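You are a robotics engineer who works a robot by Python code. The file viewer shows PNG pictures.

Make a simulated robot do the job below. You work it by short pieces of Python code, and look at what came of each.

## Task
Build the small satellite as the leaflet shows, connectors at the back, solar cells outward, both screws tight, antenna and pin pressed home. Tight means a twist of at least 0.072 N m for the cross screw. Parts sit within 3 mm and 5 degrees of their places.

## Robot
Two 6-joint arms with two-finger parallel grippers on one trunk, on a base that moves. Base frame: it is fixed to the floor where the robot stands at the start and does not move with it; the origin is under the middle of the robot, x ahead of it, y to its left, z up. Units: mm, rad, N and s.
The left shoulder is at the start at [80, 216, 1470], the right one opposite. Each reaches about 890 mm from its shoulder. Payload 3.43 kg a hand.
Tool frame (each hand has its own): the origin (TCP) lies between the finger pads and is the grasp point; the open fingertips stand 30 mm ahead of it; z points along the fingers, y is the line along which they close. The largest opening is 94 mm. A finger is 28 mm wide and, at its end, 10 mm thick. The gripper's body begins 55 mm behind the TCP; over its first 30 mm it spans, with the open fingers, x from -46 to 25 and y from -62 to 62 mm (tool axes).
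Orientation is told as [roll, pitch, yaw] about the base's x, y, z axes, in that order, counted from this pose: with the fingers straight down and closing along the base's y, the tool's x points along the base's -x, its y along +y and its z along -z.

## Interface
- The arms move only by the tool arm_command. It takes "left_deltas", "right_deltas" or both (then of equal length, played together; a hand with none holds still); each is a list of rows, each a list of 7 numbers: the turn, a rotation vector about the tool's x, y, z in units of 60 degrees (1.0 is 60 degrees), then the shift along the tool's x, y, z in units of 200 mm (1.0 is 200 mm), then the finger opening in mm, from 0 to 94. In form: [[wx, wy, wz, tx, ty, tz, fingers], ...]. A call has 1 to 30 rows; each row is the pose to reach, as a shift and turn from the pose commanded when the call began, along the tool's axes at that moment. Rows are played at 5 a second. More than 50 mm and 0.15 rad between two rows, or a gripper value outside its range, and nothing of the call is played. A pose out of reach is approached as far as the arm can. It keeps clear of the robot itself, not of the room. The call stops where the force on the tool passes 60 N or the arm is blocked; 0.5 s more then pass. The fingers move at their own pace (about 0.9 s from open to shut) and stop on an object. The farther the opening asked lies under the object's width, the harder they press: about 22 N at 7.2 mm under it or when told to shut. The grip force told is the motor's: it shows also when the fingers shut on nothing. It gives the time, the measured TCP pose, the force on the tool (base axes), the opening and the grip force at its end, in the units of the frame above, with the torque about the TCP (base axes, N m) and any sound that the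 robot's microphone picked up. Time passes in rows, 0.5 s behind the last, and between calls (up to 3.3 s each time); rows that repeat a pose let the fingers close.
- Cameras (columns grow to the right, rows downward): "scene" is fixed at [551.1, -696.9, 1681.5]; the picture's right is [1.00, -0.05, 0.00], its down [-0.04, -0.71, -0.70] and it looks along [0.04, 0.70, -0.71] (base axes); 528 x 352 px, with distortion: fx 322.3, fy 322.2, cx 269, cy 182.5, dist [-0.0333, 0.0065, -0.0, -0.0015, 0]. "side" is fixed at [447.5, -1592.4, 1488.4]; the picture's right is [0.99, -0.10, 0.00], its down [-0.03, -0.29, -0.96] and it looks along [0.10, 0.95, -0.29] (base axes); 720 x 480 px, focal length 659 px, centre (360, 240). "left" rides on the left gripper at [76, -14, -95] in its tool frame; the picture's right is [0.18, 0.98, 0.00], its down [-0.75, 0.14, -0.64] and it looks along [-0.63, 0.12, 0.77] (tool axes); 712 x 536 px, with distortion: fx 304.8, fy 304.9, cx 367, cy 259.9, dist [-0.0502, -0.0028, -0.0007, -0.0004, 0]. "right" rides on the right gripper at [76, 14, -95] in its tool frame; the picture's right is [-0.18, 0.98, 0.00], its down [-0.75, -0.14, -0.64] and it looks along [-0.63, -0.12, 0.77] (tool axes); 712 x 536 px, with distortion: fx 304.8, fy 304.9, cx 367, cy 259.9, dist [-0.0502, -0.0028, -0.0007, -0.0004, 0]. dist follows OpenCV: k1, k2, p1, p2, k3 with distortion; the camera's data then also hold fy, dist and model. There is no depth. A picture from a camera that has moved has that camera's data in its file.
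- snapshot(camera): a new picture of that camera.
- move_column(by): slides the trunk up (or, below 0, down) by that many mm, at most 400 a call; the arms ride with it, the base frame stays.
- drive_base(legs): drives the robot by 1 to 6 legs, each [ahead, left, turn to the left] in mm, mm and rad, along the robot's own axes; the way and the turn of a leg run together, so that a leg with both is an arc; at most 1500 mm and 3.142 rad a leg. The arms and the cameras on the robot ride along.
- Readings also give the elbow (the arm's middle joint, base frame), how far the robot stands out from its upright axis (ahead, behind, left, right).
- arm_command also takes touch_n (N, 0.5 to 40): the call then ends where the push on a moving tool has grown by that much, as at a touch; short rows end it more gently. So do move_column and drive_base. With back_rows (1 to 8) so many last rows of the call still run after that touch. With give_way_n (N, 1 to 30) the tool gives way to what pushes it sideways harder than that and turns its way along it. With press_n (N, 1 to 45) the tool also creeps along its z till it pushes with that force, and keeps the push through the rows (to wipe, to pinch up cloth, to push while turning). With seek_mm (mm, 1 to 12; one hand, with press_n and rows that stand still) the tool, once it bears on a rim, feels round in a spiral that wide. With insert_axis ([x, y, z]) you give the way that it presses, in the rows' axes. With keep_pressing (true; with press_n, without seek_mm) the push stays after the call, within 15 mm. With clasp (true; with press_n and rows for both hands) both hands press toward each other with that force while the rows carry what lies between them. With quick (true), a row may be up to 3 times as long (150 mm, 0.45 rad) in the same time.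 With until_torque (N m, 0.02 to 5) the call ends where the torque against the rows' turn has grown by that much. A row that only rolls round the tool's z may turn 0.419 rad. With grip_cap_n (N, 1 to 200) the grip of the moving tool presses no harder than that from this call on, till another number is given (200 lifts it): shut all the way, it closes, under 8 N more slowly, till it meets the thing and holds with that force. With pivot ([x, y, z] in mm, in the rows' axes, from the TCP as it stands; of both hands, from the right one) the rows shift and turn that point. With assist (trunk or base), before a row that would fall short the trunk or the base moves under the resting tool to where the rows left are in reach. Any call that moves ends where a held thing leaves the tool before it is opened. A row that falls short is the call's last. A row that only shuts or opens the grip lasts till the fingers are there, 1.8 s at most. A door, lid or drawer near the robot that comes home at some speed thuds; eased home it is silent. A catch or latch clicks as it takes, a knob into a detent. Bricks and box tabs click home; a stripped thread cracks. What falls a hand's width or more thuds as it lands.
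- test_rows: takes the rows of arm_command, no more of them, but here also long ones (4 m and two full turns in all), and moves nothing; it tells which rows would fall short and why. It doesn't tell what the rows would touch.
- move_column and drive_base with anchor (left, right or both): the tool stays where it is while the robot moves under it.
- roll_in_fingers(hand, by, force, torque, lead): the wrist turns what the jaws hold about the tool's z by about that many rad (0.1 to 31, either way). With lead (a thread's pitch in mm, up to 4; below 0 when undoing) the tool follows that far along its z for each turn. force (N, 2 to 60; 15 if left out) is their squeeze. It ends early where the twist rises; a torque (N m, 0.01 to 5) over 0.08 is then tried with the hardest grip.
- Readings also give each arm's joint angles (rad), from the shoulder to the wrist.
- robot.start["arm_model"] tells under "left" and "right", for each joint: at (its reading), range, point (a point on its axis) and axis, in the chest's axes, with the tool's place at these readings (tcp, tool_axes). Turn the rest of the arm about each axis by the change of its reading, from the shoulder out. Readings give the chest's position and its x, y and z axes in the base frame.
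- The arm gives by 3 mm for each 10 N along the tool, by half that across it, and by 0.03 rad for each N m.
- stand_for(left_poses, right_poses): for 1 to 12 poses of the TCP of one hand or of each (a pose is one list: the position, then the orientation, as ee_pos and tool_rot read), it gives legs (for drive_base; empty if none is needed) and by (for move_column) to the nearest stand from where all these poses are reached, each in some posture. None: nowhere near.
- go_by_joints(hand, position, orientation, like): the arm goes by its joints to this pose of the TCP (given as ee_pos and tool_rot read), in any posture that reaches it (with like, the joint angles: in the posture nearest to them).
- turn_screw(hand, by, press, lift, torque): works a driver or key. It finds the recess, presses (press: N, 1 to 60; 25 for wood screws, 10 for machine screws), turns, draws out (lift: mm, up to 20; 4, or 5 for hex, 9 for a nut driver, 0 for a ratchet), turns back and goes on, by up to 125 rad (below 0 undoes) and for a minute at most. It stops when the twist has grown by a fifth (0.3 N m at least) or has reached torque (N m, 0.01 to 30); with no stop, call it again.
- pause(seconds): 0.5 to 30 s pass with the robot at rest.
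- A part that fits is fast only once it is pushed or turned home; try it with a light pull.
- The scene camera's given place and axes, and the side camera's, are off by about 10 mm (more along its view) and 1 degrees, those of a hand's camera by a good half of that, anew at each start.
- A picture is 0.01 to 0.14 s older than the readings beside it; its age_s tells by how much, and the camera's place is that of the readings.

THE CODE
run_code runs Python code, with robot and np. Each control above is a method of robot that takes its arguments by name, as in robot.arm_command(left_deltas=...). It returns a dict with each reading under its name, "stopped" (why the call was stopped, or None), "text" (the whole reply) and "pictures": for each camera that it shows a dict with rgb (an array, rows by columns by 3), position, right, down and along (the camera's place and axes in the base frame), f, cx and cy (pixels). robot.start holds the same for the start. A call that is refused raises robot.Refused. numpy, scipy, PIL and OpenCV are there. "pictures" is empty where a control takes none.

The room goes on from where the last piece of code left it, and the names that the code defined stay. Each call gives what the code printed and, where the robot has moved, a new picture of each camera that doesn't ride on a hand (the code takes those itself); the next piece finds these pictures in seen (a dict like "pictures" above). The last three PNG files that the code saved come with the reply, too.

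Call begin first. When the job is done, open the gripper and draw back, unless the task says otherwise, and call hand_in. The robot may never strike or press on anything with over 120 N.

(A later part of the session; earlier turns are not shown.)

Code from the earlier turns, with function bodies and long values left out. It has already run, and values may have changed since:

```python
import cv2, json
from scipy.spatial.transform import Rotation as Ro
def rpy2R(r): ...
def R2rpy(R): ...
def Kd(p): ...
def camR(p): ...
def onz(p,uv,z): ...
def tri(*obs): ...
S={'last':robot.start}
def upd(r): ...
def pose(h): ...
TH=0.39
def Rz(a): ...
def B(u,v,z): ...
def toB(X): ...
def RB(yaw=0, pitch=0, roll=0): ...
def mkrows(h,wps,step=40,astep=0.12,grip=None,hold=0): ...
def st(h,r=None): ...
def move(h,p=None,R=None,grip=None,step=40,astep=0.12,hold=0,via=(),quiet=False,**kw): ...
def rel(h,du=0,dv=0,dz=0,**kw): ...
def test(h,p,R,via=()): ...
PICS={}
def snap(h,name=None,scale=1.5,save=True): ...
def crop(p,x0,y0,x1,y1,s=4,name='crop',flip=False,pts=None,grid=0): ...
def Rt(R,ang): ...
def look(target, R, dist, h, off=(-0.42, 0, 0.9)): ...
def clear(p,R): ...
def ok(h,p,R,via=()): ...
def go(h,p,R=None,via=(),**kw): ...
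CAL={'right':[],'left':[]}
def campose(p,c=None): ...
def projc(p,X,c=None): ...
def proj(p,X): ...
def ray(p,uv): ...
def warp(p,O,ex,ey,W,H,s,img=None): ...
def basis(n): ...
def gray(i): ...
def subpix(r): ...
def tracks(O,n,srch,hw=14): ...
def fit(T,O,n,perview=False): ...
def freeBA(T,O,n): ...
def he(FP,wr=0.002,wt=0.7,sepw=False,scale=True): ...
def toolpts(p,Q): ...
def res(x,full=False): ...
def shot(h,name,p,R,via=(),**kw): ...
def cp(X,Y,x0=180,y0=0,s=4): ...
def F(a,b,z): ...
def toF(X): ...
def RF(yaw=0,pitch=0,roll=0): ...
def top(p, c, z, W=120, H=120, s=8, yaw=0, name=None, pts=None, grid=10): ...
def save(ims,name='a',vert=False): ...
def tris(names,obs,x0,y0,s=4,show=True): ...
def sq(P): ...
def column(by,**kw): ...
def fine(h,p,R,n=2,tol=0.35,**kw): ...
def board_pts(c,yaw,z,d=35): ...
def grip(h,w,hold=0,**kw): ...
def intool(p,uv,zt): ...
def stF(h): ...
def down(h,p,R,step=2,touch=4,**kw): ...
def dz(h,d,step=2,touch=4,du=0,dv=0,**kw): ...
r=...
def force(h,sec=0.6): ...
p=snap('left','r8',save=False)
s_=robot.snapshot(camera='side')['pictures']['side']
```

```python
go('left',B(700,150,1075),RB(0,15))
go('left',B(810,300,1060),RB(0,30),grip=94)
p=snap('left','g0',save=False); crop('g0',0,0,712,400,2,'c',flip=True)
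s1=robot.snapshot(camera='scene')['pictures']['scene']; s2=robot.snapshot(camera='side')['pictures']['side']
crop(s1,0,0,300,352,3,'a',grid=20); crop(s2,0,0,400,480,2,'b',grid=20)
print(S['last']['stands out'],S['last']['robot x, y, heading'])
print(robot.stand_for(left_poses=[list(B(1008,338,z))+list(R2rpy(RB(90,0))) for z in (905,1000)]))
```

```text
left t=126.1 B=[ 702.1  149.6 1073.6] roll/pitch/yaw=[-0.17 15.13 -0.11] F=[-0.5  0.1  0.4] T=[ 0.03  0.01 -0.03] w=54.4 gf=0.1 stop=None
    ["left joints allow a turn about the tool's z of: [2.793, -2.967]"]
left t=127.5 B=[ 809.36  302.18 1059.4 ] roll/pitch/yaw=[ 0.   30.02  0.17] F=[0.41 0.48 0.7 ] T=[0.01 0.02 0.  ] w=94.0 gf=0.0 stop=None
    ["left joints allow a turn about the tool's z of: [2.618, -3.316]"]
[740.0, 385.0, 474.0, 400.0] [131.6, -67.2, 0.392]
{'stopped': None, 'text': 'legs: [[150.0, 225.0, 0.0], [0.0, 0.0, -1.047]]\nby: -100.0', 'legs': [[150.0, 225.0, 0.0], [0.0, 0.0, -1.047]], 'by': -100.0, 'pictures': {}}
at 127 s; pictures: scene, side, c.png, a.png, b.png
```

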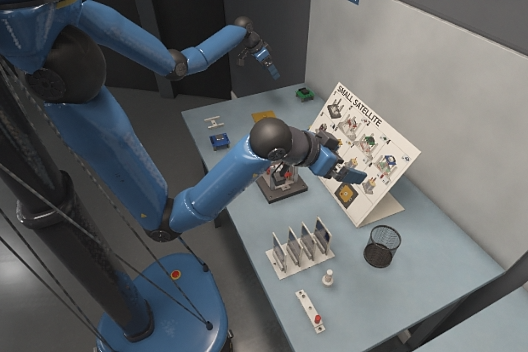

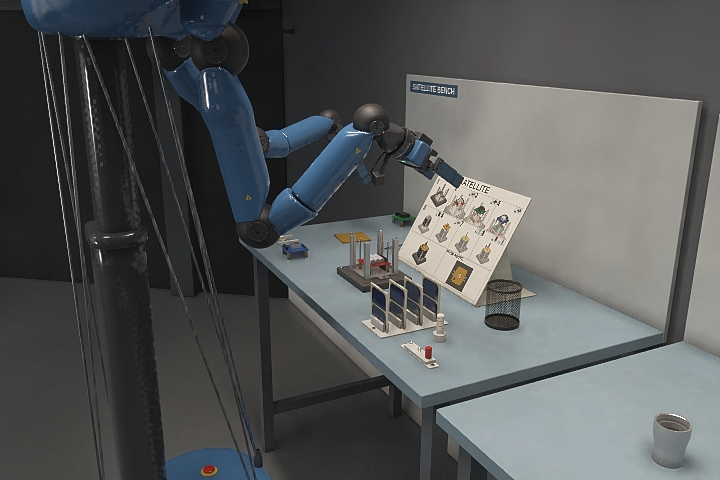

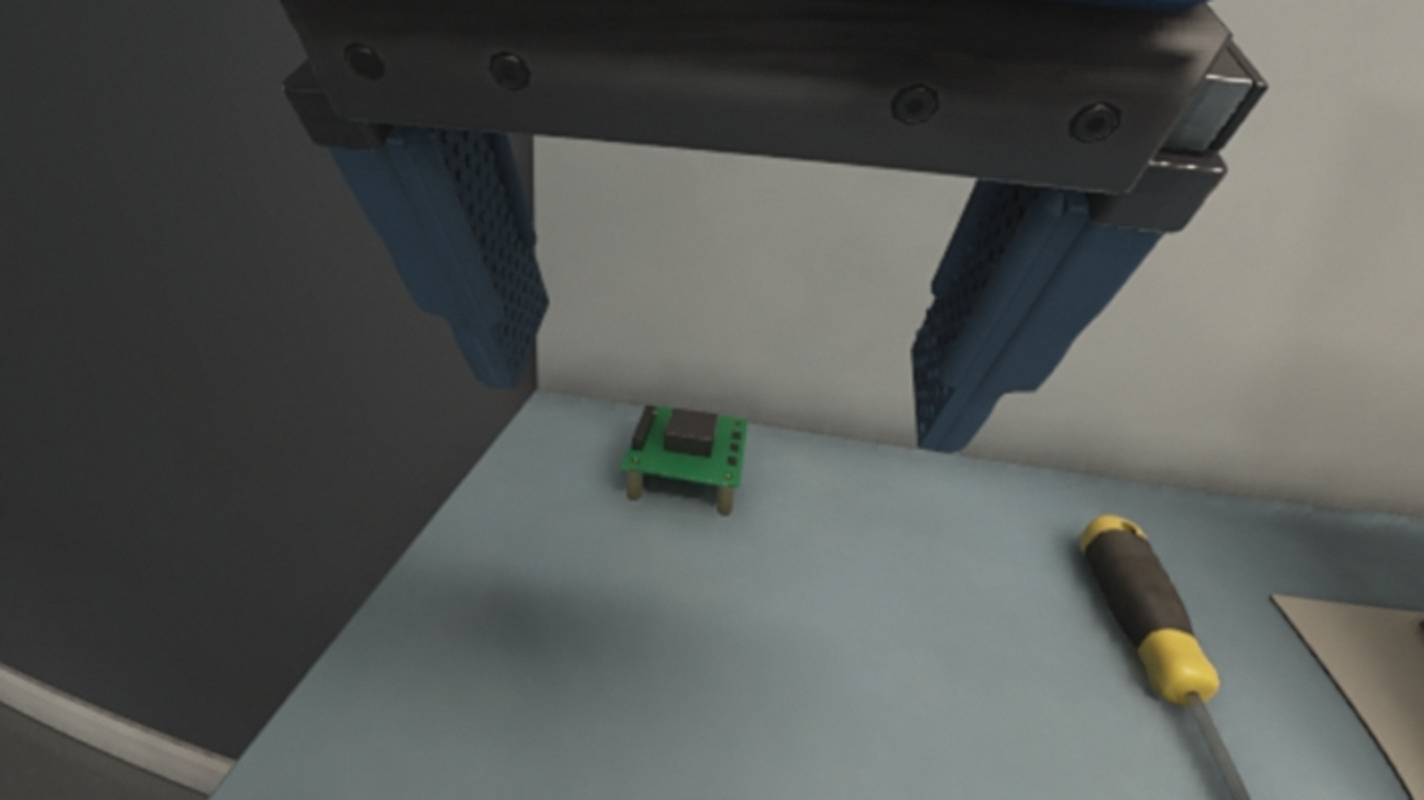

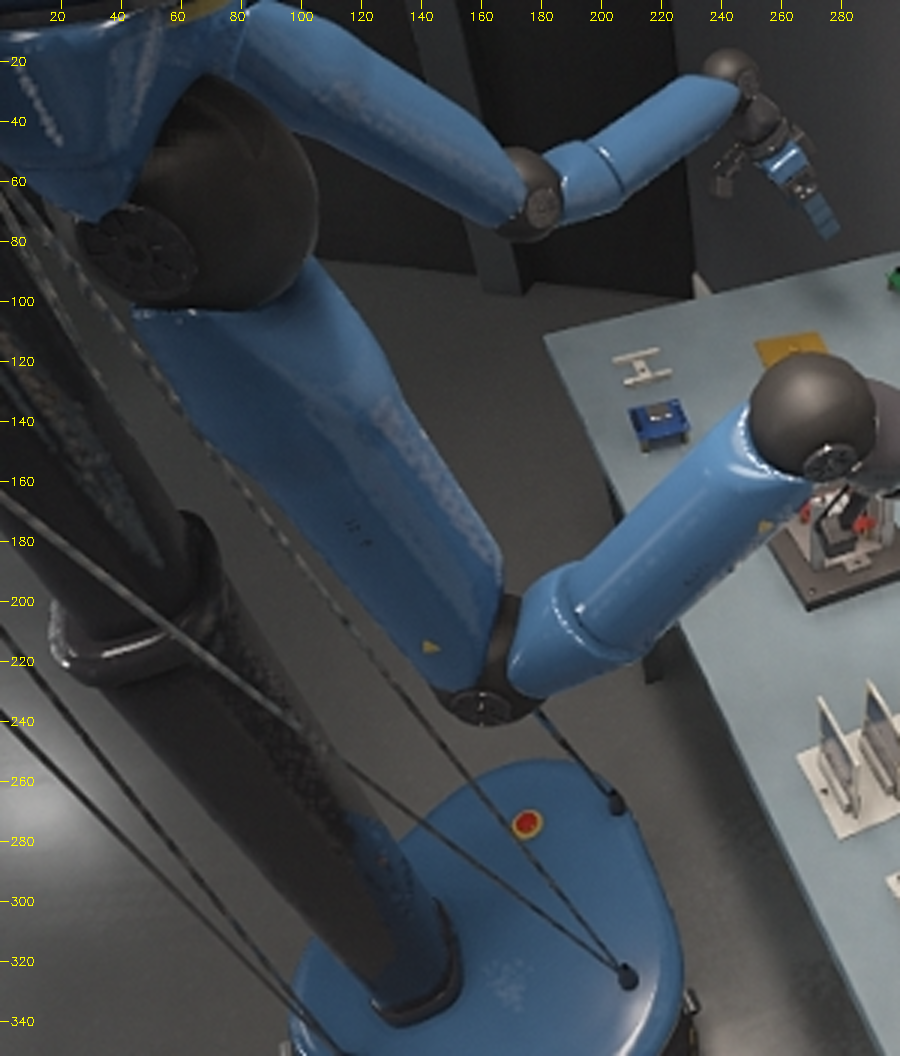

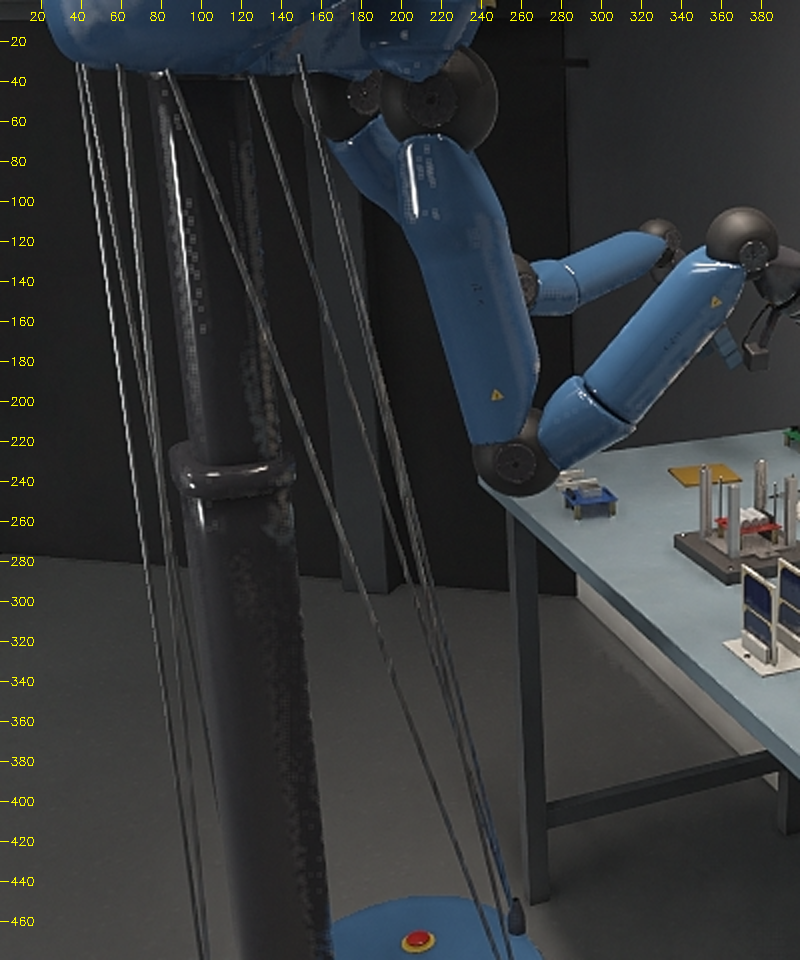

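```python
def fl(X,Y,x1=712,y1=400,s=2): return np.array([x1-.5-(X+.5)/s,y1-.5-(Y+.5)/s])
p=PICS['g0']
for n_,q,z in [('gFL',(622,469),875),('gFR',(740,487),875),('gBR',(748,421),875),('wall',(538,390),849.5),('wall',(960,457),849.5),('wall',(1400,516),849.5),('butt',(1108,532),863),('neck',(1190,697),863),('stand',(1271,595),850)]:
    print(n_,toB(onz(p,fl(*q),z)))
print('leg',toB(onz(s2,(270,450),0)),toB(onz(s1,(218,226),0)))
print('anchor FL',toB(tri((s1,(205,267)),(s2,(258,458)))[0]))
print('table corner',toB(onz(s1,(181,112),850)), toB(onz(PICS['sl1'],fl(108,570),850)), toB(onz(PICS['sl1'],fl(900,783),850)))
```

```text
gFL [979.08 361.55 875.  ]
gFR [980.16 292.22 875.  ]
gBR [1049.49  292.19  875.  ]
wall [1088.13  457.45  849.5 ]
wall [1082.06  138.11  849.5 ]
wall [1076.93 -177.98  849.5 ]
butt [1003.81   73.8   863.  ]
neck [896.9   84.76 863.  ]
stand [982.52 -14.93 850.  ]
leg [518.69 408.85   0.  ] [490.53 432.27   0.  ]
anchor FL [321.55  -8.8  295.82]
table corner [426.79 481.47 850.  ] [442.85 468.66 850.  ] [433.94 131.7  850.  ]
at 127 s; pictures: none, as the robot has not moved
```

```python
def base_now():
    x,y,h=S['last']['robot x, y, heading']; q=toB([x,y,0]); return q[0],q[1],np.degrees(h-TH)
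def drive_to(u,v,hd,split=True,**kw):
    u0,v0,h0=base_now(); d=np.array([u-u0,v-v0,0])@Rz(np.radians(h0)); t=np.radians(hd-h0)
    legs=[[float(d[0]),float(d[1]),0.]]+([[0.,0.,float(t)]] if abs(t)>0.004 else [])
    r=upd(robot.drive_base(legs=legs,**kw)); print('base',np.round(base_now(),1),r['stopped']); st('left'); st('right'); return r
def turn_to(hd,**kw):
    r=upd(robot.drive_base(legs=[[0.,0.,float(np.radians(hd-base_now()[2]))]],**kw)); print('base',np.round(base_now(),1),r['stopped']); return r
go('left',B(510,390,1050),RB(45,0),via=[(B(650,340,1060),RB(20,10))])
drive_to(245,40,-30)
go('left',B(880,300,1060),RB(60,0))
column(-110)
st('left'); st('right'); print(toB(S['last']['right_elbow']),toB(S['last']['left_elbow']))
go('left',B(960,327,980),RB(88,0))
p=snap('left','g1',save=False); crop('g1',100,0,600,330,3,'a',grid=20)
s2=robot.snapshot(camera='side')['pictures']['side']; crop(s2,330,110,460,240,8,'b',grid=10)
```

```text
Traceback (most recent call last):
  File "code32", line 10, in <module>
    go('left',B(510,390,1050),RB(45,0),via=[(B(650,340,1060),RB(20,10))])
    ~~^^^^^^^^^^^^^^^^^^^^^^^^^^^^^^^^^^^^^^^^^^^^^^^^^^^^^^^^^^^^^^^^^^^
  File "code10", line 8, in go
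    if not o: raise RuntimeError(t)
              ^^^^^^^^^^^^^^^^^^^^^
RuntimeError: left hand would fall short: row 4 (row 4: joint 5 at its end (1 is at the shoulder); short by 38.0 mm and 0.122 rad; no clear posture reaches the last pose from here; it does with the base -100.0 mm ahead and 0.0 to the left; it does with the tool turned by [0.244, 0.105, 0.0] rad about the base axes; with assist the robot looks for a place from which the rows are in reach)
at 127 s; pictures: scene, side
```

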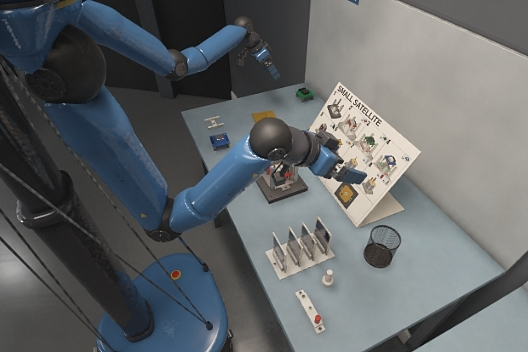

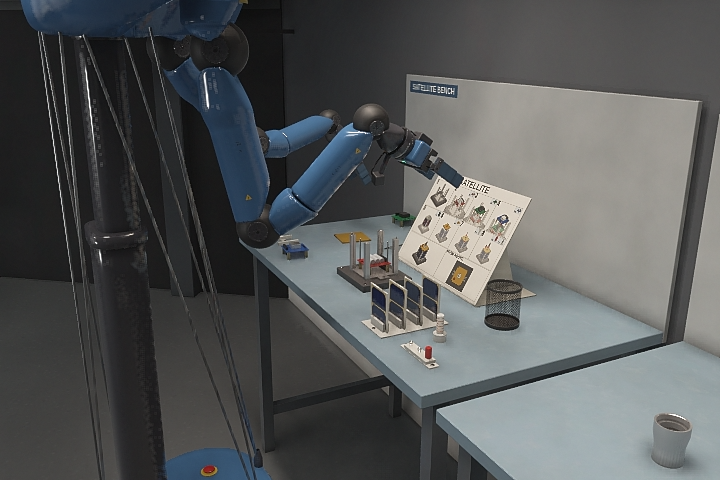

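```python
go('left',B(495,480,1035),RB(80,0),via=[(B(680,380,1050),RB(30,10))])
drive_to(245,40,-30)
go('left',B(965,327,1100),RB(88,0))
column(-110)
st('left'); st('right'); print(toB(S['last']['right_elbow']),toB(S['last']['left_elbow']))
p=snap('left','g1',save=False); crop('g1',100,0,600,330,3,'a',grid=20)
s2=robot.snapshot(camera='side')['pictures']['side']; crop(s2,330,110,460,240,8,'b',grid=10)
```

```text
left t=130.9 B=[ 497.11  479.73 1038.6 ] roll/pitch/yaw=[ 0.    0.17 79.76] F=[-0.3 -0.2 -0.8] T=[ 0.02 -0.01  0.  ] w=94.0 gf=0.0 stop=None
    ["left joints allow a turn about the tool's z of: [3.491, -2.443]"]
base [248.4  39.9 -29.8] None
left t=134.6 B=[ 889.67  355.77 1037.7 ] roll/pitch/yaw=[ 0.    0.17 49.62] F=[-0.83  0.88 -0.2 ] T=[-0.04 -0.01 -0.02] w=94.0 gf=0.0 stop=None
right t=134.6 B=[ 530.1  -511.34 1209.8 ] roll/pitch/yaw=[  0.    55.   -29.97] F=[-0.78  0.21  0.1 ] T=[-0.02 -0.02 -0.01] w=94.1 gf=0.1 stop=None
left t=136.2 B=[ 964.71  324.49 1100.5 ] roll/pitch/yaw=[ 0.11  0.11 88.12] F=[0.28 0.42 0.3 ] T=[-0.04  0.02 -0.02] w=94.0 gf=0.0 stop=None
    ["left joints allow a turn about the tool's z of: [4.189, -1.571]"]
chest [213.2, 131.6, 1360.6] None
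left t=138.1 B=[965.24 323.95 990.4 ] roll/pitch/yaw=[ 0.06  0.17 88.06] F=[ 0.9   1.14 -0.2 ] T=[0.02 0.03 0.  ] w=94.0 gf=0.0 stop=None
right t=138.1 B=[ 528.83 -510.49 1099.8 ] roll/pitch/yaw=[  0.06  55.12 -30.08] F=[-0.55 -1.07 -0.9 ] T=[-0.04  0.02 -0.03] w=94.1 gf=0.0 stop=None
[ 245.55 -236.95 1003.2 ] [ 669.36  249.34 1099.3 ]
at 138 s; pictures: scene, side, a.png, b.png
```

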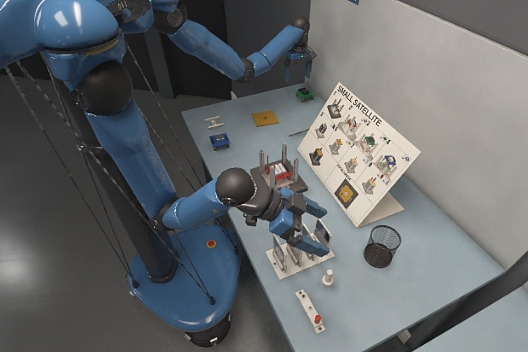

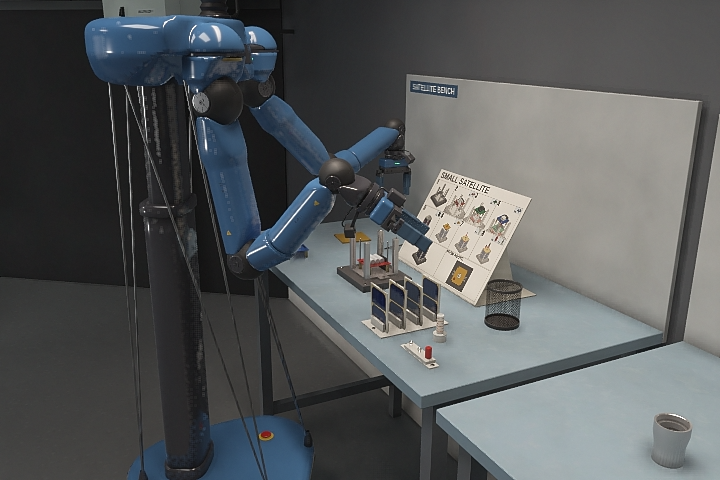

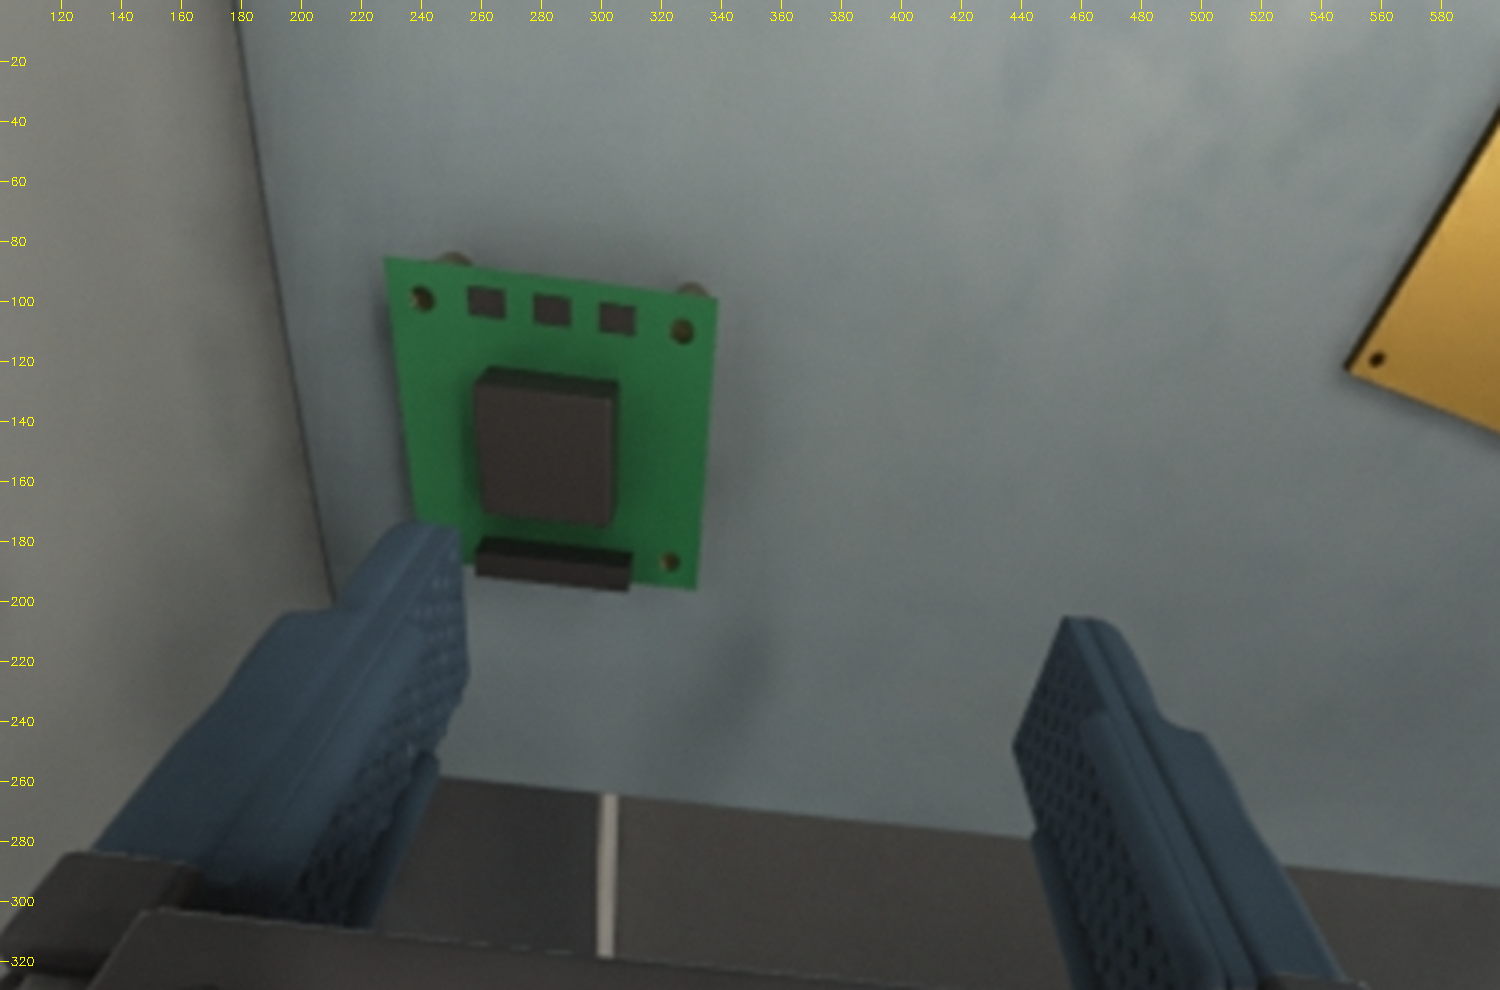

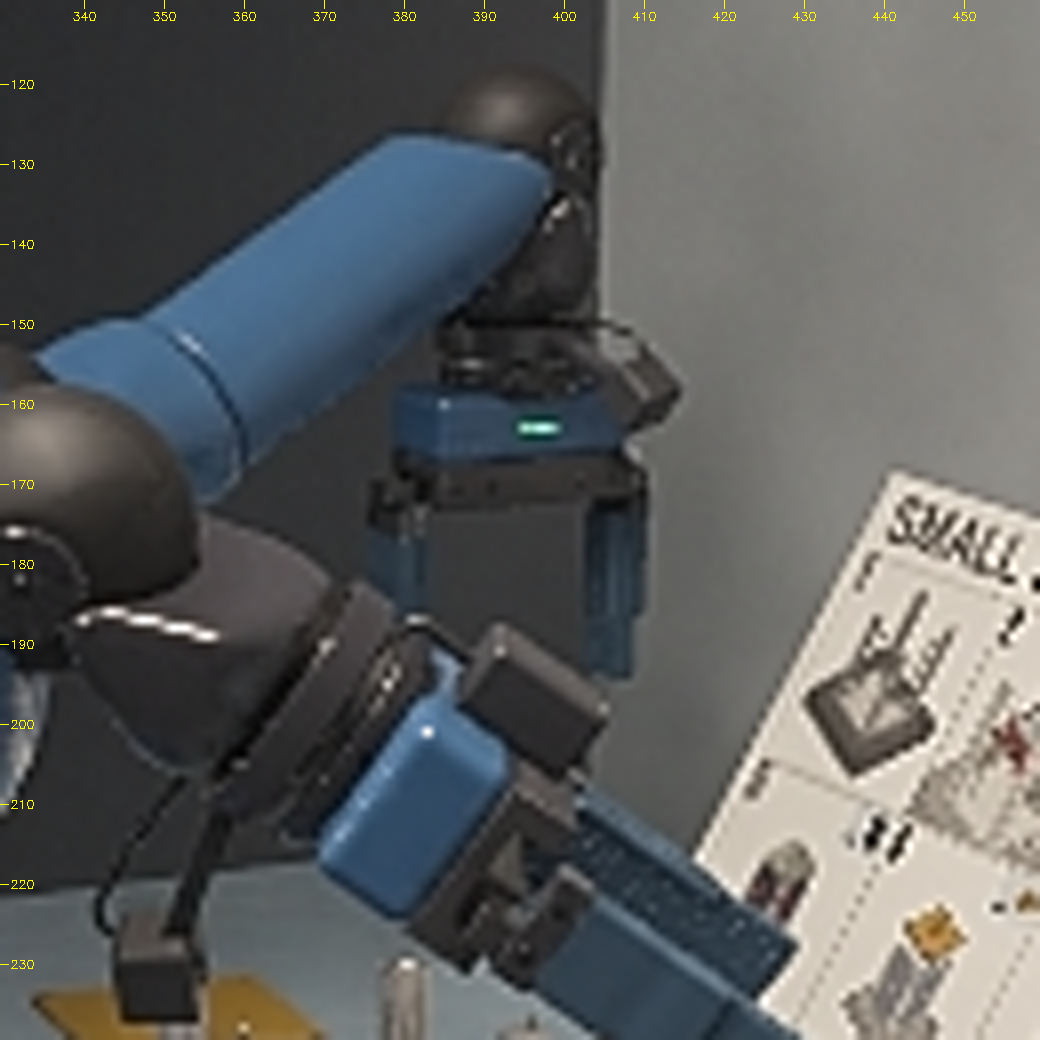

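```python
def pz(name,q,z,x0,y0,s): return toB(onz(PICS[name],cp(*q,x0,y0,s),z))
a=[pz('g1',q,875.3,100,0,3) for q in [(421,299),(682,331),(669,562)]]; print(a,np.linalg.norm(a[1]-a[0]),np.linalg.norm(a[2]-a[1]))
gc=(a[0]+a[2])/2; d=(a[2]-a[1])+Rz(-np.pi/2)@(a[1]-a[0]); gy=np.degrees(np.arctan2(d[1],d[0])); print(gc,gy)
print('wall',[pz('g1',q,849.5,100,0,3) for q in [(237,20),(333,590)]])
for z in (885,887,889): print(z,[ (pz('g1',q,z,100,0,3)-gc)@Rz(np.radians(gy)) for q in [(473,384),(612,399),(608,526),(485,514)]])
print('chip foot',[ (pz('g1',q,875.3,100,0,3)-gc)@Rz(np.radians(gy)) for q in [(489,366),(619,381)]])
go('left',B(gc[0]-10,gc[1],960),RB(gy,0),grip=44)
go('left',B(gc[0],gc[1],935),RB(gy,0),hold=1)
p=snap('left','g2',save=False); crop(p,200,60,520,330,4,'a',pts=proj(p,board_pts(gc,gy,875.3)))
```

```text
[array([1041.31,  301.69,  875.3 ]), array([985.89, 301.6 , 875.3 ]), array([986.21, 356.87, 875.3 ])] 55.415648559605266 55.272469381093345
[1013.76  329.28  875.3 ] 89.88540724202494
wall [array([1082.93,  256.95,  849.5 ]), array([1085.21,  391.05,  849.5 ])]
885 [array([-14.17, -15.12,   9.7 ]), array([-14.58,  14.4 ,   9.7 ]), array([14.97, 13.72,  9.7 ]), array([ 15.49, -14.8 ,   9.7 ])]
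887 [array([-14.85, -14.53,  11.7 ]), array([-15.26,  14.7 ,  11.7 ]), array([14.  , 14.02, 11.7 ]), array([ 14.51, -14.21,  11.7 ])]
889 [array([-15.53, -13.95,  13.7 ]), array([-15.93,  14.99,  13.7 ]), array([13.03, 14.32, 13.7 ]), array([ 13.53, -13.63,  13.7 ])]
chip foot [array([-15.23, -14.11,   0.  ]), array([-15.46,  14.49,   0.  ])]
left t=139.1 B=[1003.81  329.4   960.9 ] roll/pitch/yaw=[-0.06 -0.06 89.73] F=[0.23 0.55 0.1 ] T=[-0.02  0.01  0.03] w=43.6 gf=0.1 stop=None
    ["left joints allow a turn about the tool's z of: [4.189, -1.571]"]
left t=139.9 B=[1011.22  329.27  935.  ] roll/pitch/yaw=[-0.17  0.06 89.73] F=[-0.4  0.6  0.1] T=[-0.01 -0.03 -0.04] w=43.6 gf=0.2 stop=None
    ["left joints allow a turn about the tool's z of: [4.189, -1.571]"]
at 140 s; pictures: scene, side, a.png
```

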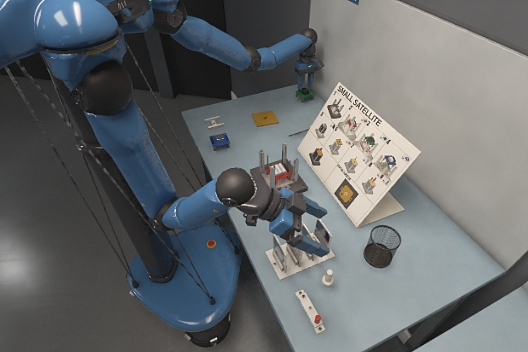

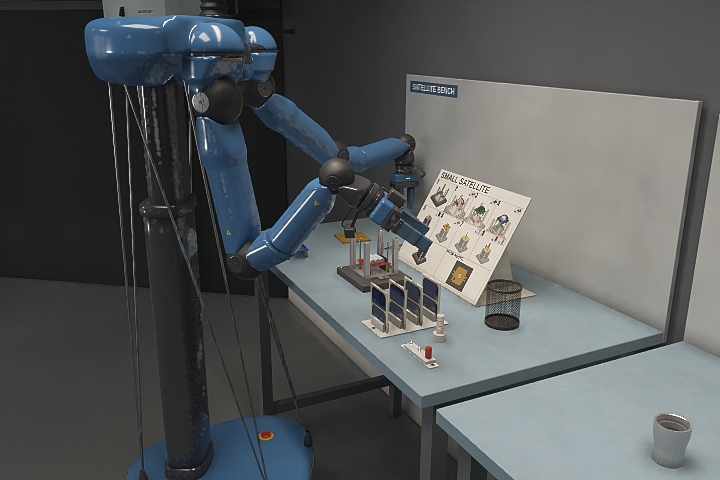

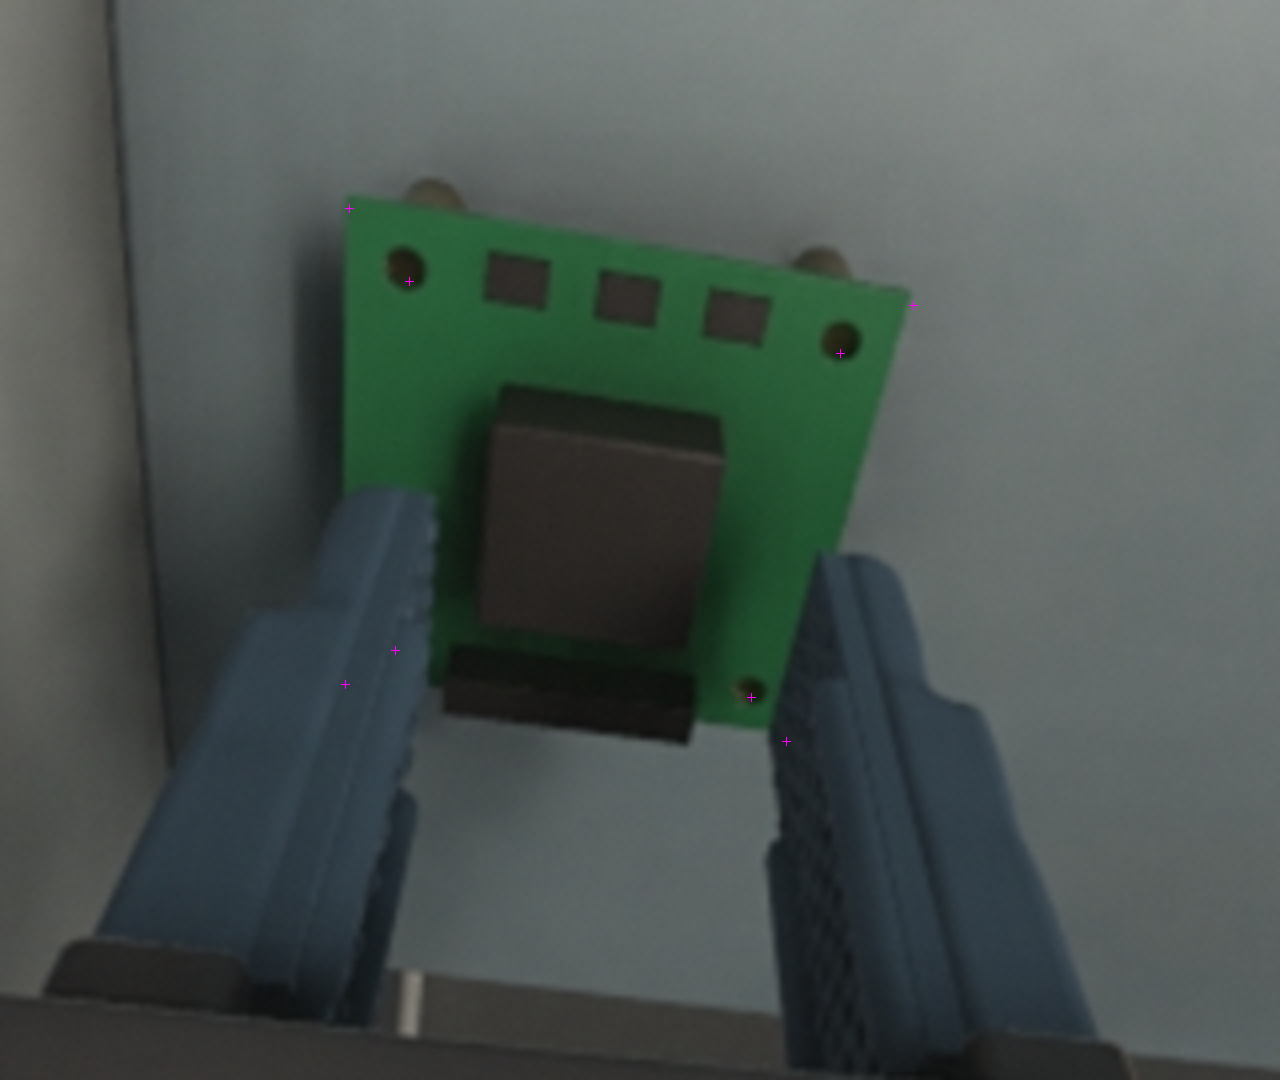

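```python
R=RB(gy,0); c=(1014.3,328.2)
move('left',B(*c,915),R,step=10,hold=1,grip=40)
r=move('left',B(*c,901),R,step=1.5,touch_n=3,quiet=True)
z=pose('left')[0][2]
dz('left',2,touch=0)
grip('left',0,hold=2)
dz('left',40,step=12,touch=0,du=-10)
p=snap('left','g3',save=False); crop(p,200,60,520,330,4,'a',grid=20)
```

```text
left t=141.0 B=[1015.58  328.56  913.5 ] roll/pitch/yaw=[-0.06  0.06 89.73] F=[-0.17  1.15 -0.5 ] T=[-0.02  0.02 -0.03] w=39.7 gf=0.0 stop=None
    ["left joints allow a turn about the tool's z of: [4.363, -1.571]"]
left t=143.0 B=[1014.84  325.73  906.3 ] roll/pitch/yaw=[-0.   -0.17 90.41] F=[ 0.87 -0.25  0.1 ] T=[0.   0.03 0.01] w=39.8 gf=0.1 stop=stopped in row 8 (left hand): the force on the tool changed by as much as was asked; the commanded pose now lies on the row's line, as far along as the tool got
   frame: [367.99 464.71 907.3 ] rpy=[-0.   -0.17 91.66] F=[0.  0.  0.5] T=[-0.05  0.01 -0.01] w=39.7 
left t=144.7 B=[1014.72  326.21  907.6 ] roll/pitch/yaw=[-0.   -0.17 90.41] F=[0.62 0.72 0.5 ] T=[ 0.01 -0.01  0.  ] w=29.3 gf=21.9 stop=None
   frame: [358.14 463.05 948.8 ] rpy=[-0.   -0.17 91.66] F=[-0.11 -0.28  0.5 ] T=[-0.02 -0.01 -0.02] w=29.3
at 146 s; pictures: scene, side, a.png
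```

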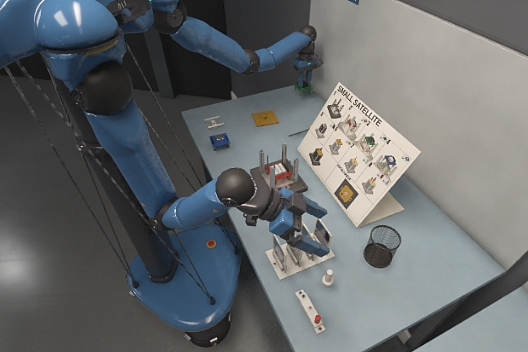

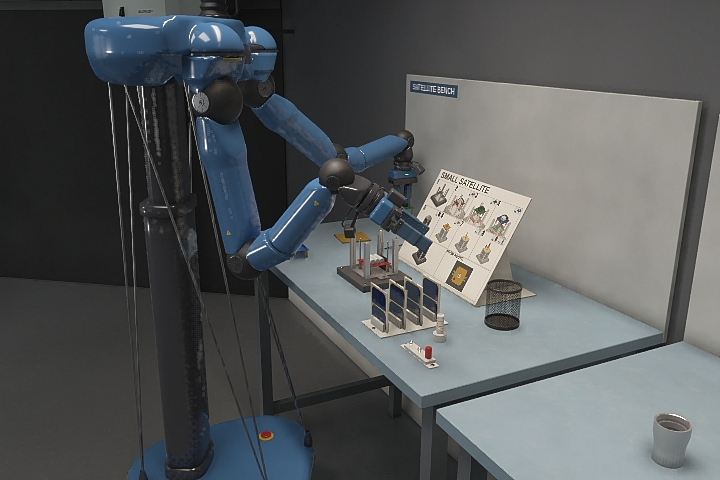

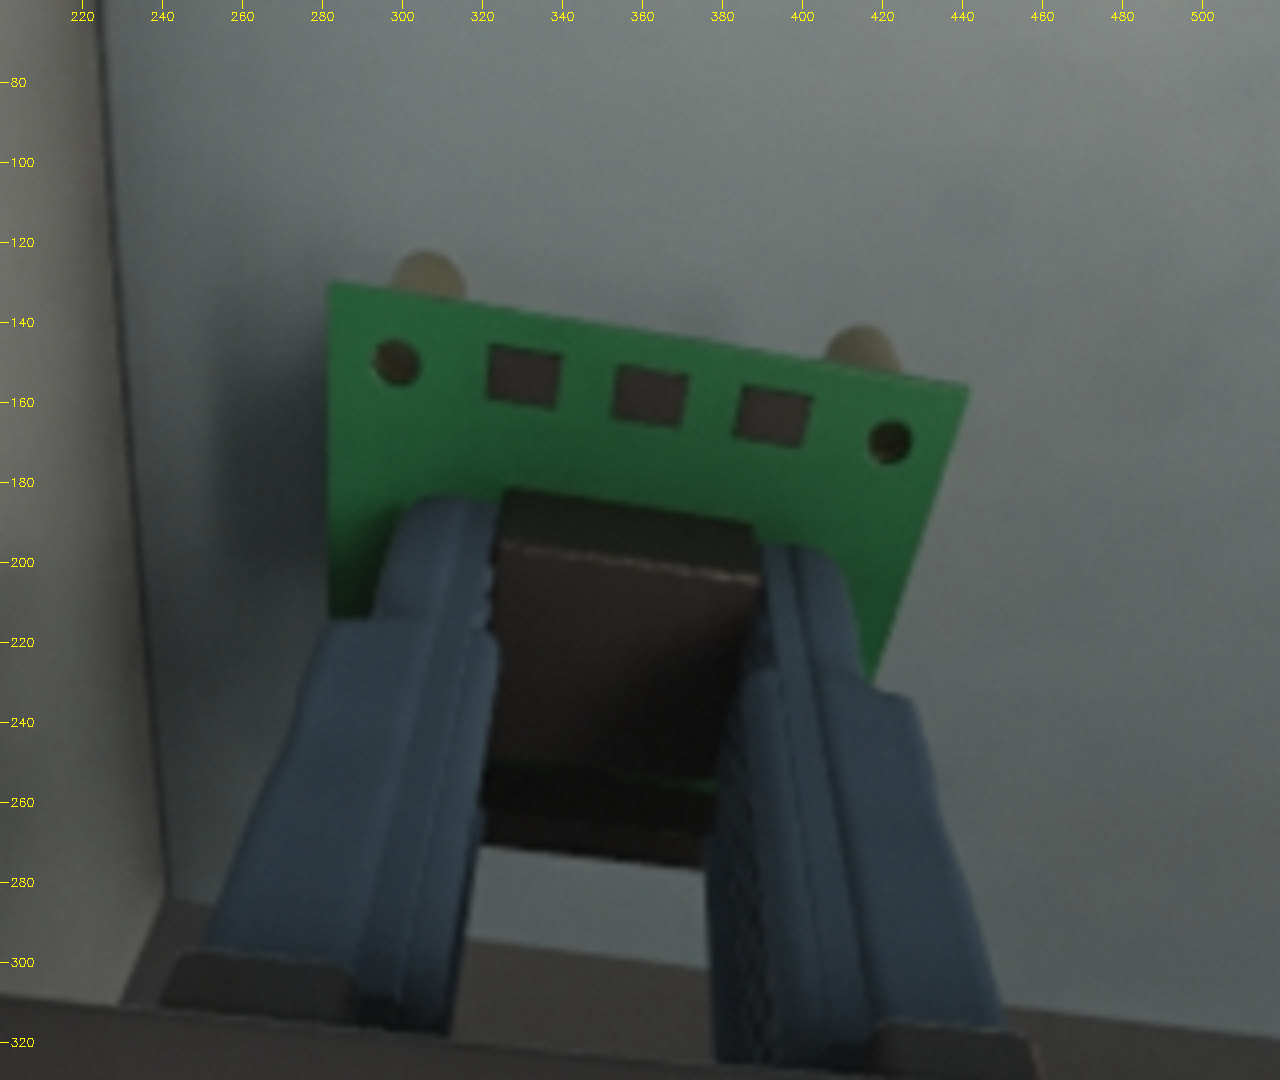

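```python
hg=[intool('g3',cp(*q,200,60),32.3) for q in [(398,363),(890,441)]]; print(hg)
go('left',B(930,340,970),RB(70,0),step=25)
column(110)
drive_to(96,-112,0)
go('left',B(640,200,1050),RB(30,0),step=30)
shot('left','g4',F(0.8,-1.0,1040),RF(0,0),step=30)
JM=[F(-27.5,b,z) for b in(-27.5,27.5) for z in (962.6,)]+[F(-49,-49,972.3),F(-49,49,972.3)]
crop('g4',240,40,500,220,6,'a',grid=20,pts=proj(PICS['g4'],JM))
```

```text
[array([ 26.73, -24.58,  32.3 ]), array([26.72, 29.37, 32.3 ])]
left t=147.1 B=[928.97 341.45 970.  ] roll/pitch/yaw=[ 0.17 -0.11 70.07] F=[-0.28  0.11 -0.4 ] T=[ 0.02 -0.02  0.  ] w=29.3 gf=21.8 stop=None
    ["left joints allow a turn about the tool's z of: [3.84, -2.094]"]
chest [213.1, 132.5, 1470.0] None
base [  94.1 -114.9   -0.1] None
left t=152.5 B=[ 540.11  489.62 1078.9 ] roll/pitch/yaw=[ 0.17 -0.23 99.75] F=[-0.21 -0.24 -0.6 ] T=[-0.   -0.01  0.  ] w=29.3 gf=22.0 stop=None
right t=152.5 B=[ 615.4  -450.06 1209.4 ] roll/pitch/yaw=[-0.   54.83 -0.29] F=[-0.35 -0.07  0.1 ] T=[ 0.01  0.04 -0.05] w=94.1 gf=0.0 stop=None
Traceback (most recent call last):
  File "code36", line 6, in <module>
    go('left',B(640,200,1050),RB(30,0),step=30)
    ~~^^^^^^^^^^^^^^^^^^^^^^^^^^^^^^^^^^^^^^^^^
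  File "code10", line 8, in go
    if not o: raise RuntimeError(t)
              ^^^^^^^^^^^^^^^^^^^^^
RuntimeError: left hand would fall short: row 1, 2, 3, 4, 5 (row 1: joint 5 at its end (1 is at the shoulder); short by 52.0 mm and 0.209 rad; no clear posture reaches the last pose from here; it does with the base -71.0 mm ahead and 71.0 to the left; it does with the tool turned by [-0.157, -0.209, 0.0] rad about the base axes; with assist the robot looks for a place from which the rows are in reach)
at 152 s; pictures: scene, side
```

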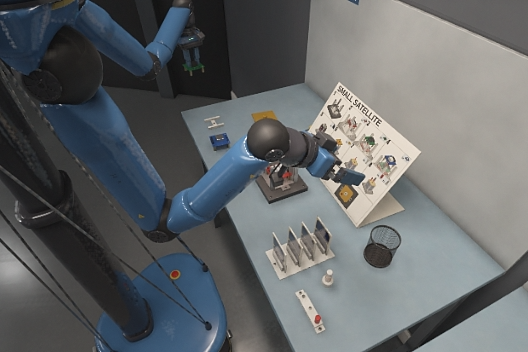

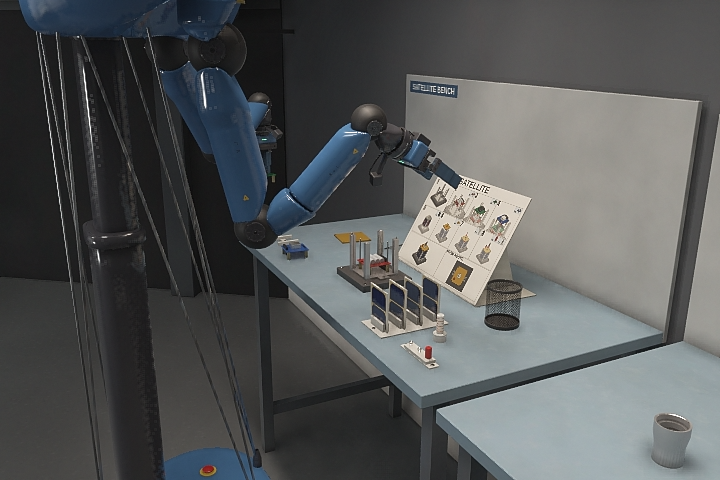

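```python
CT={}
for h in CAL:
    os_=[];Ms=[]
    for p in CAL[h]:
        o,M=campose(p); os_.append((o-p['tcp'])@p['R']); Ms.append(p['R'].T@M)
    CT[h]=(np.median(os_,0),Ro.from_matrix(Ms).mean().as_matrix()); print(h,CT[h][0],np.std(os_,0))
def camray_t(p,uv):
    K,d=Kd(p); n=cv2.undistortPointsIter(np.array([[uv]],float),K,d,None,None,(3,100,1e-9))[0,0]
    o,M=CT[p['cam']]; return o,M@np.array([n[0],n[1],1])
def intool(p,uv,zt):
    if isinstance(p,str): p=PICS[p]
    o,v=camray_t(p,uv); return o+v*(zt-o[2])/v[2]
def picpose(p):
    if isinstance(p,str): p=PICS[p]
    o,M=campose(p); ot,Mt=CT[p['cam']]; R=M@Mt.T; return o-R@ot,R
def projt(p,Q):
    t,R=picpose(p); return projc(p,t+np.atleast_2d(Q)@R.T)
print([intool('g3',cp(*q,200,60),32.3) for q in [(398,363),(890,441)]],[intool('r3',cp(*q,200,60),32.3) for q in [(395,372),(888,450)]])
go('left',B(700,150,1050),RB(30,0),step=30,via=[(B(650,360,1060),RB(70,0))])
shot('left','g4',F(0.8,-1.0,1040),RF(0,0),step=30)
JM=[F(-27.5,b,z) for b in(-27.5,27.5) for z in (962.6,)]+[F(-49,-49,972.3),F(-49,49,972.3)]
crop('g4',240,40,500,220,6,'a',grid=20,pts=proj(PICS['g4'],JM))
```

```text
right [ 81.81  19.1  -95.54] [1.07 1.79 0.36]
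left [ 78.49  -8.55 -97.3 ] [0.8  0.92 1.08]
[array([ 26.75, -27.35,  32.3 ]), array([26.84, 27.26, 32.3 ])] [array([ 25.71, -27.64,  32.3 ]), array([25.76, 27.34, 32.3 ])]
left t=156.4 B=[ 700.12  149.01 1050.1 ] roll/pitch/yaw=[-0.11  0.23 30.19] F=[-0.66 -0.81  0.  ] T=[ 0.02 -0.02 -0.02] w=29.3 gf=21.8 stop=None
    ["left joints allow a turn about the tool's z of: [3.316, -2.443]"]
left t=159.5 B=[ 637.75 -130.57 1039.6 ] roll/pitch/yaw=[ 0.   -0.4  -1.55] F=[ 0.34  0.29 -0.4 ] T=[-0.01  0.01  0.03] w=29.3 gf=21.6 stop=None
at 159 s; pictures: scene, side, a.png
```

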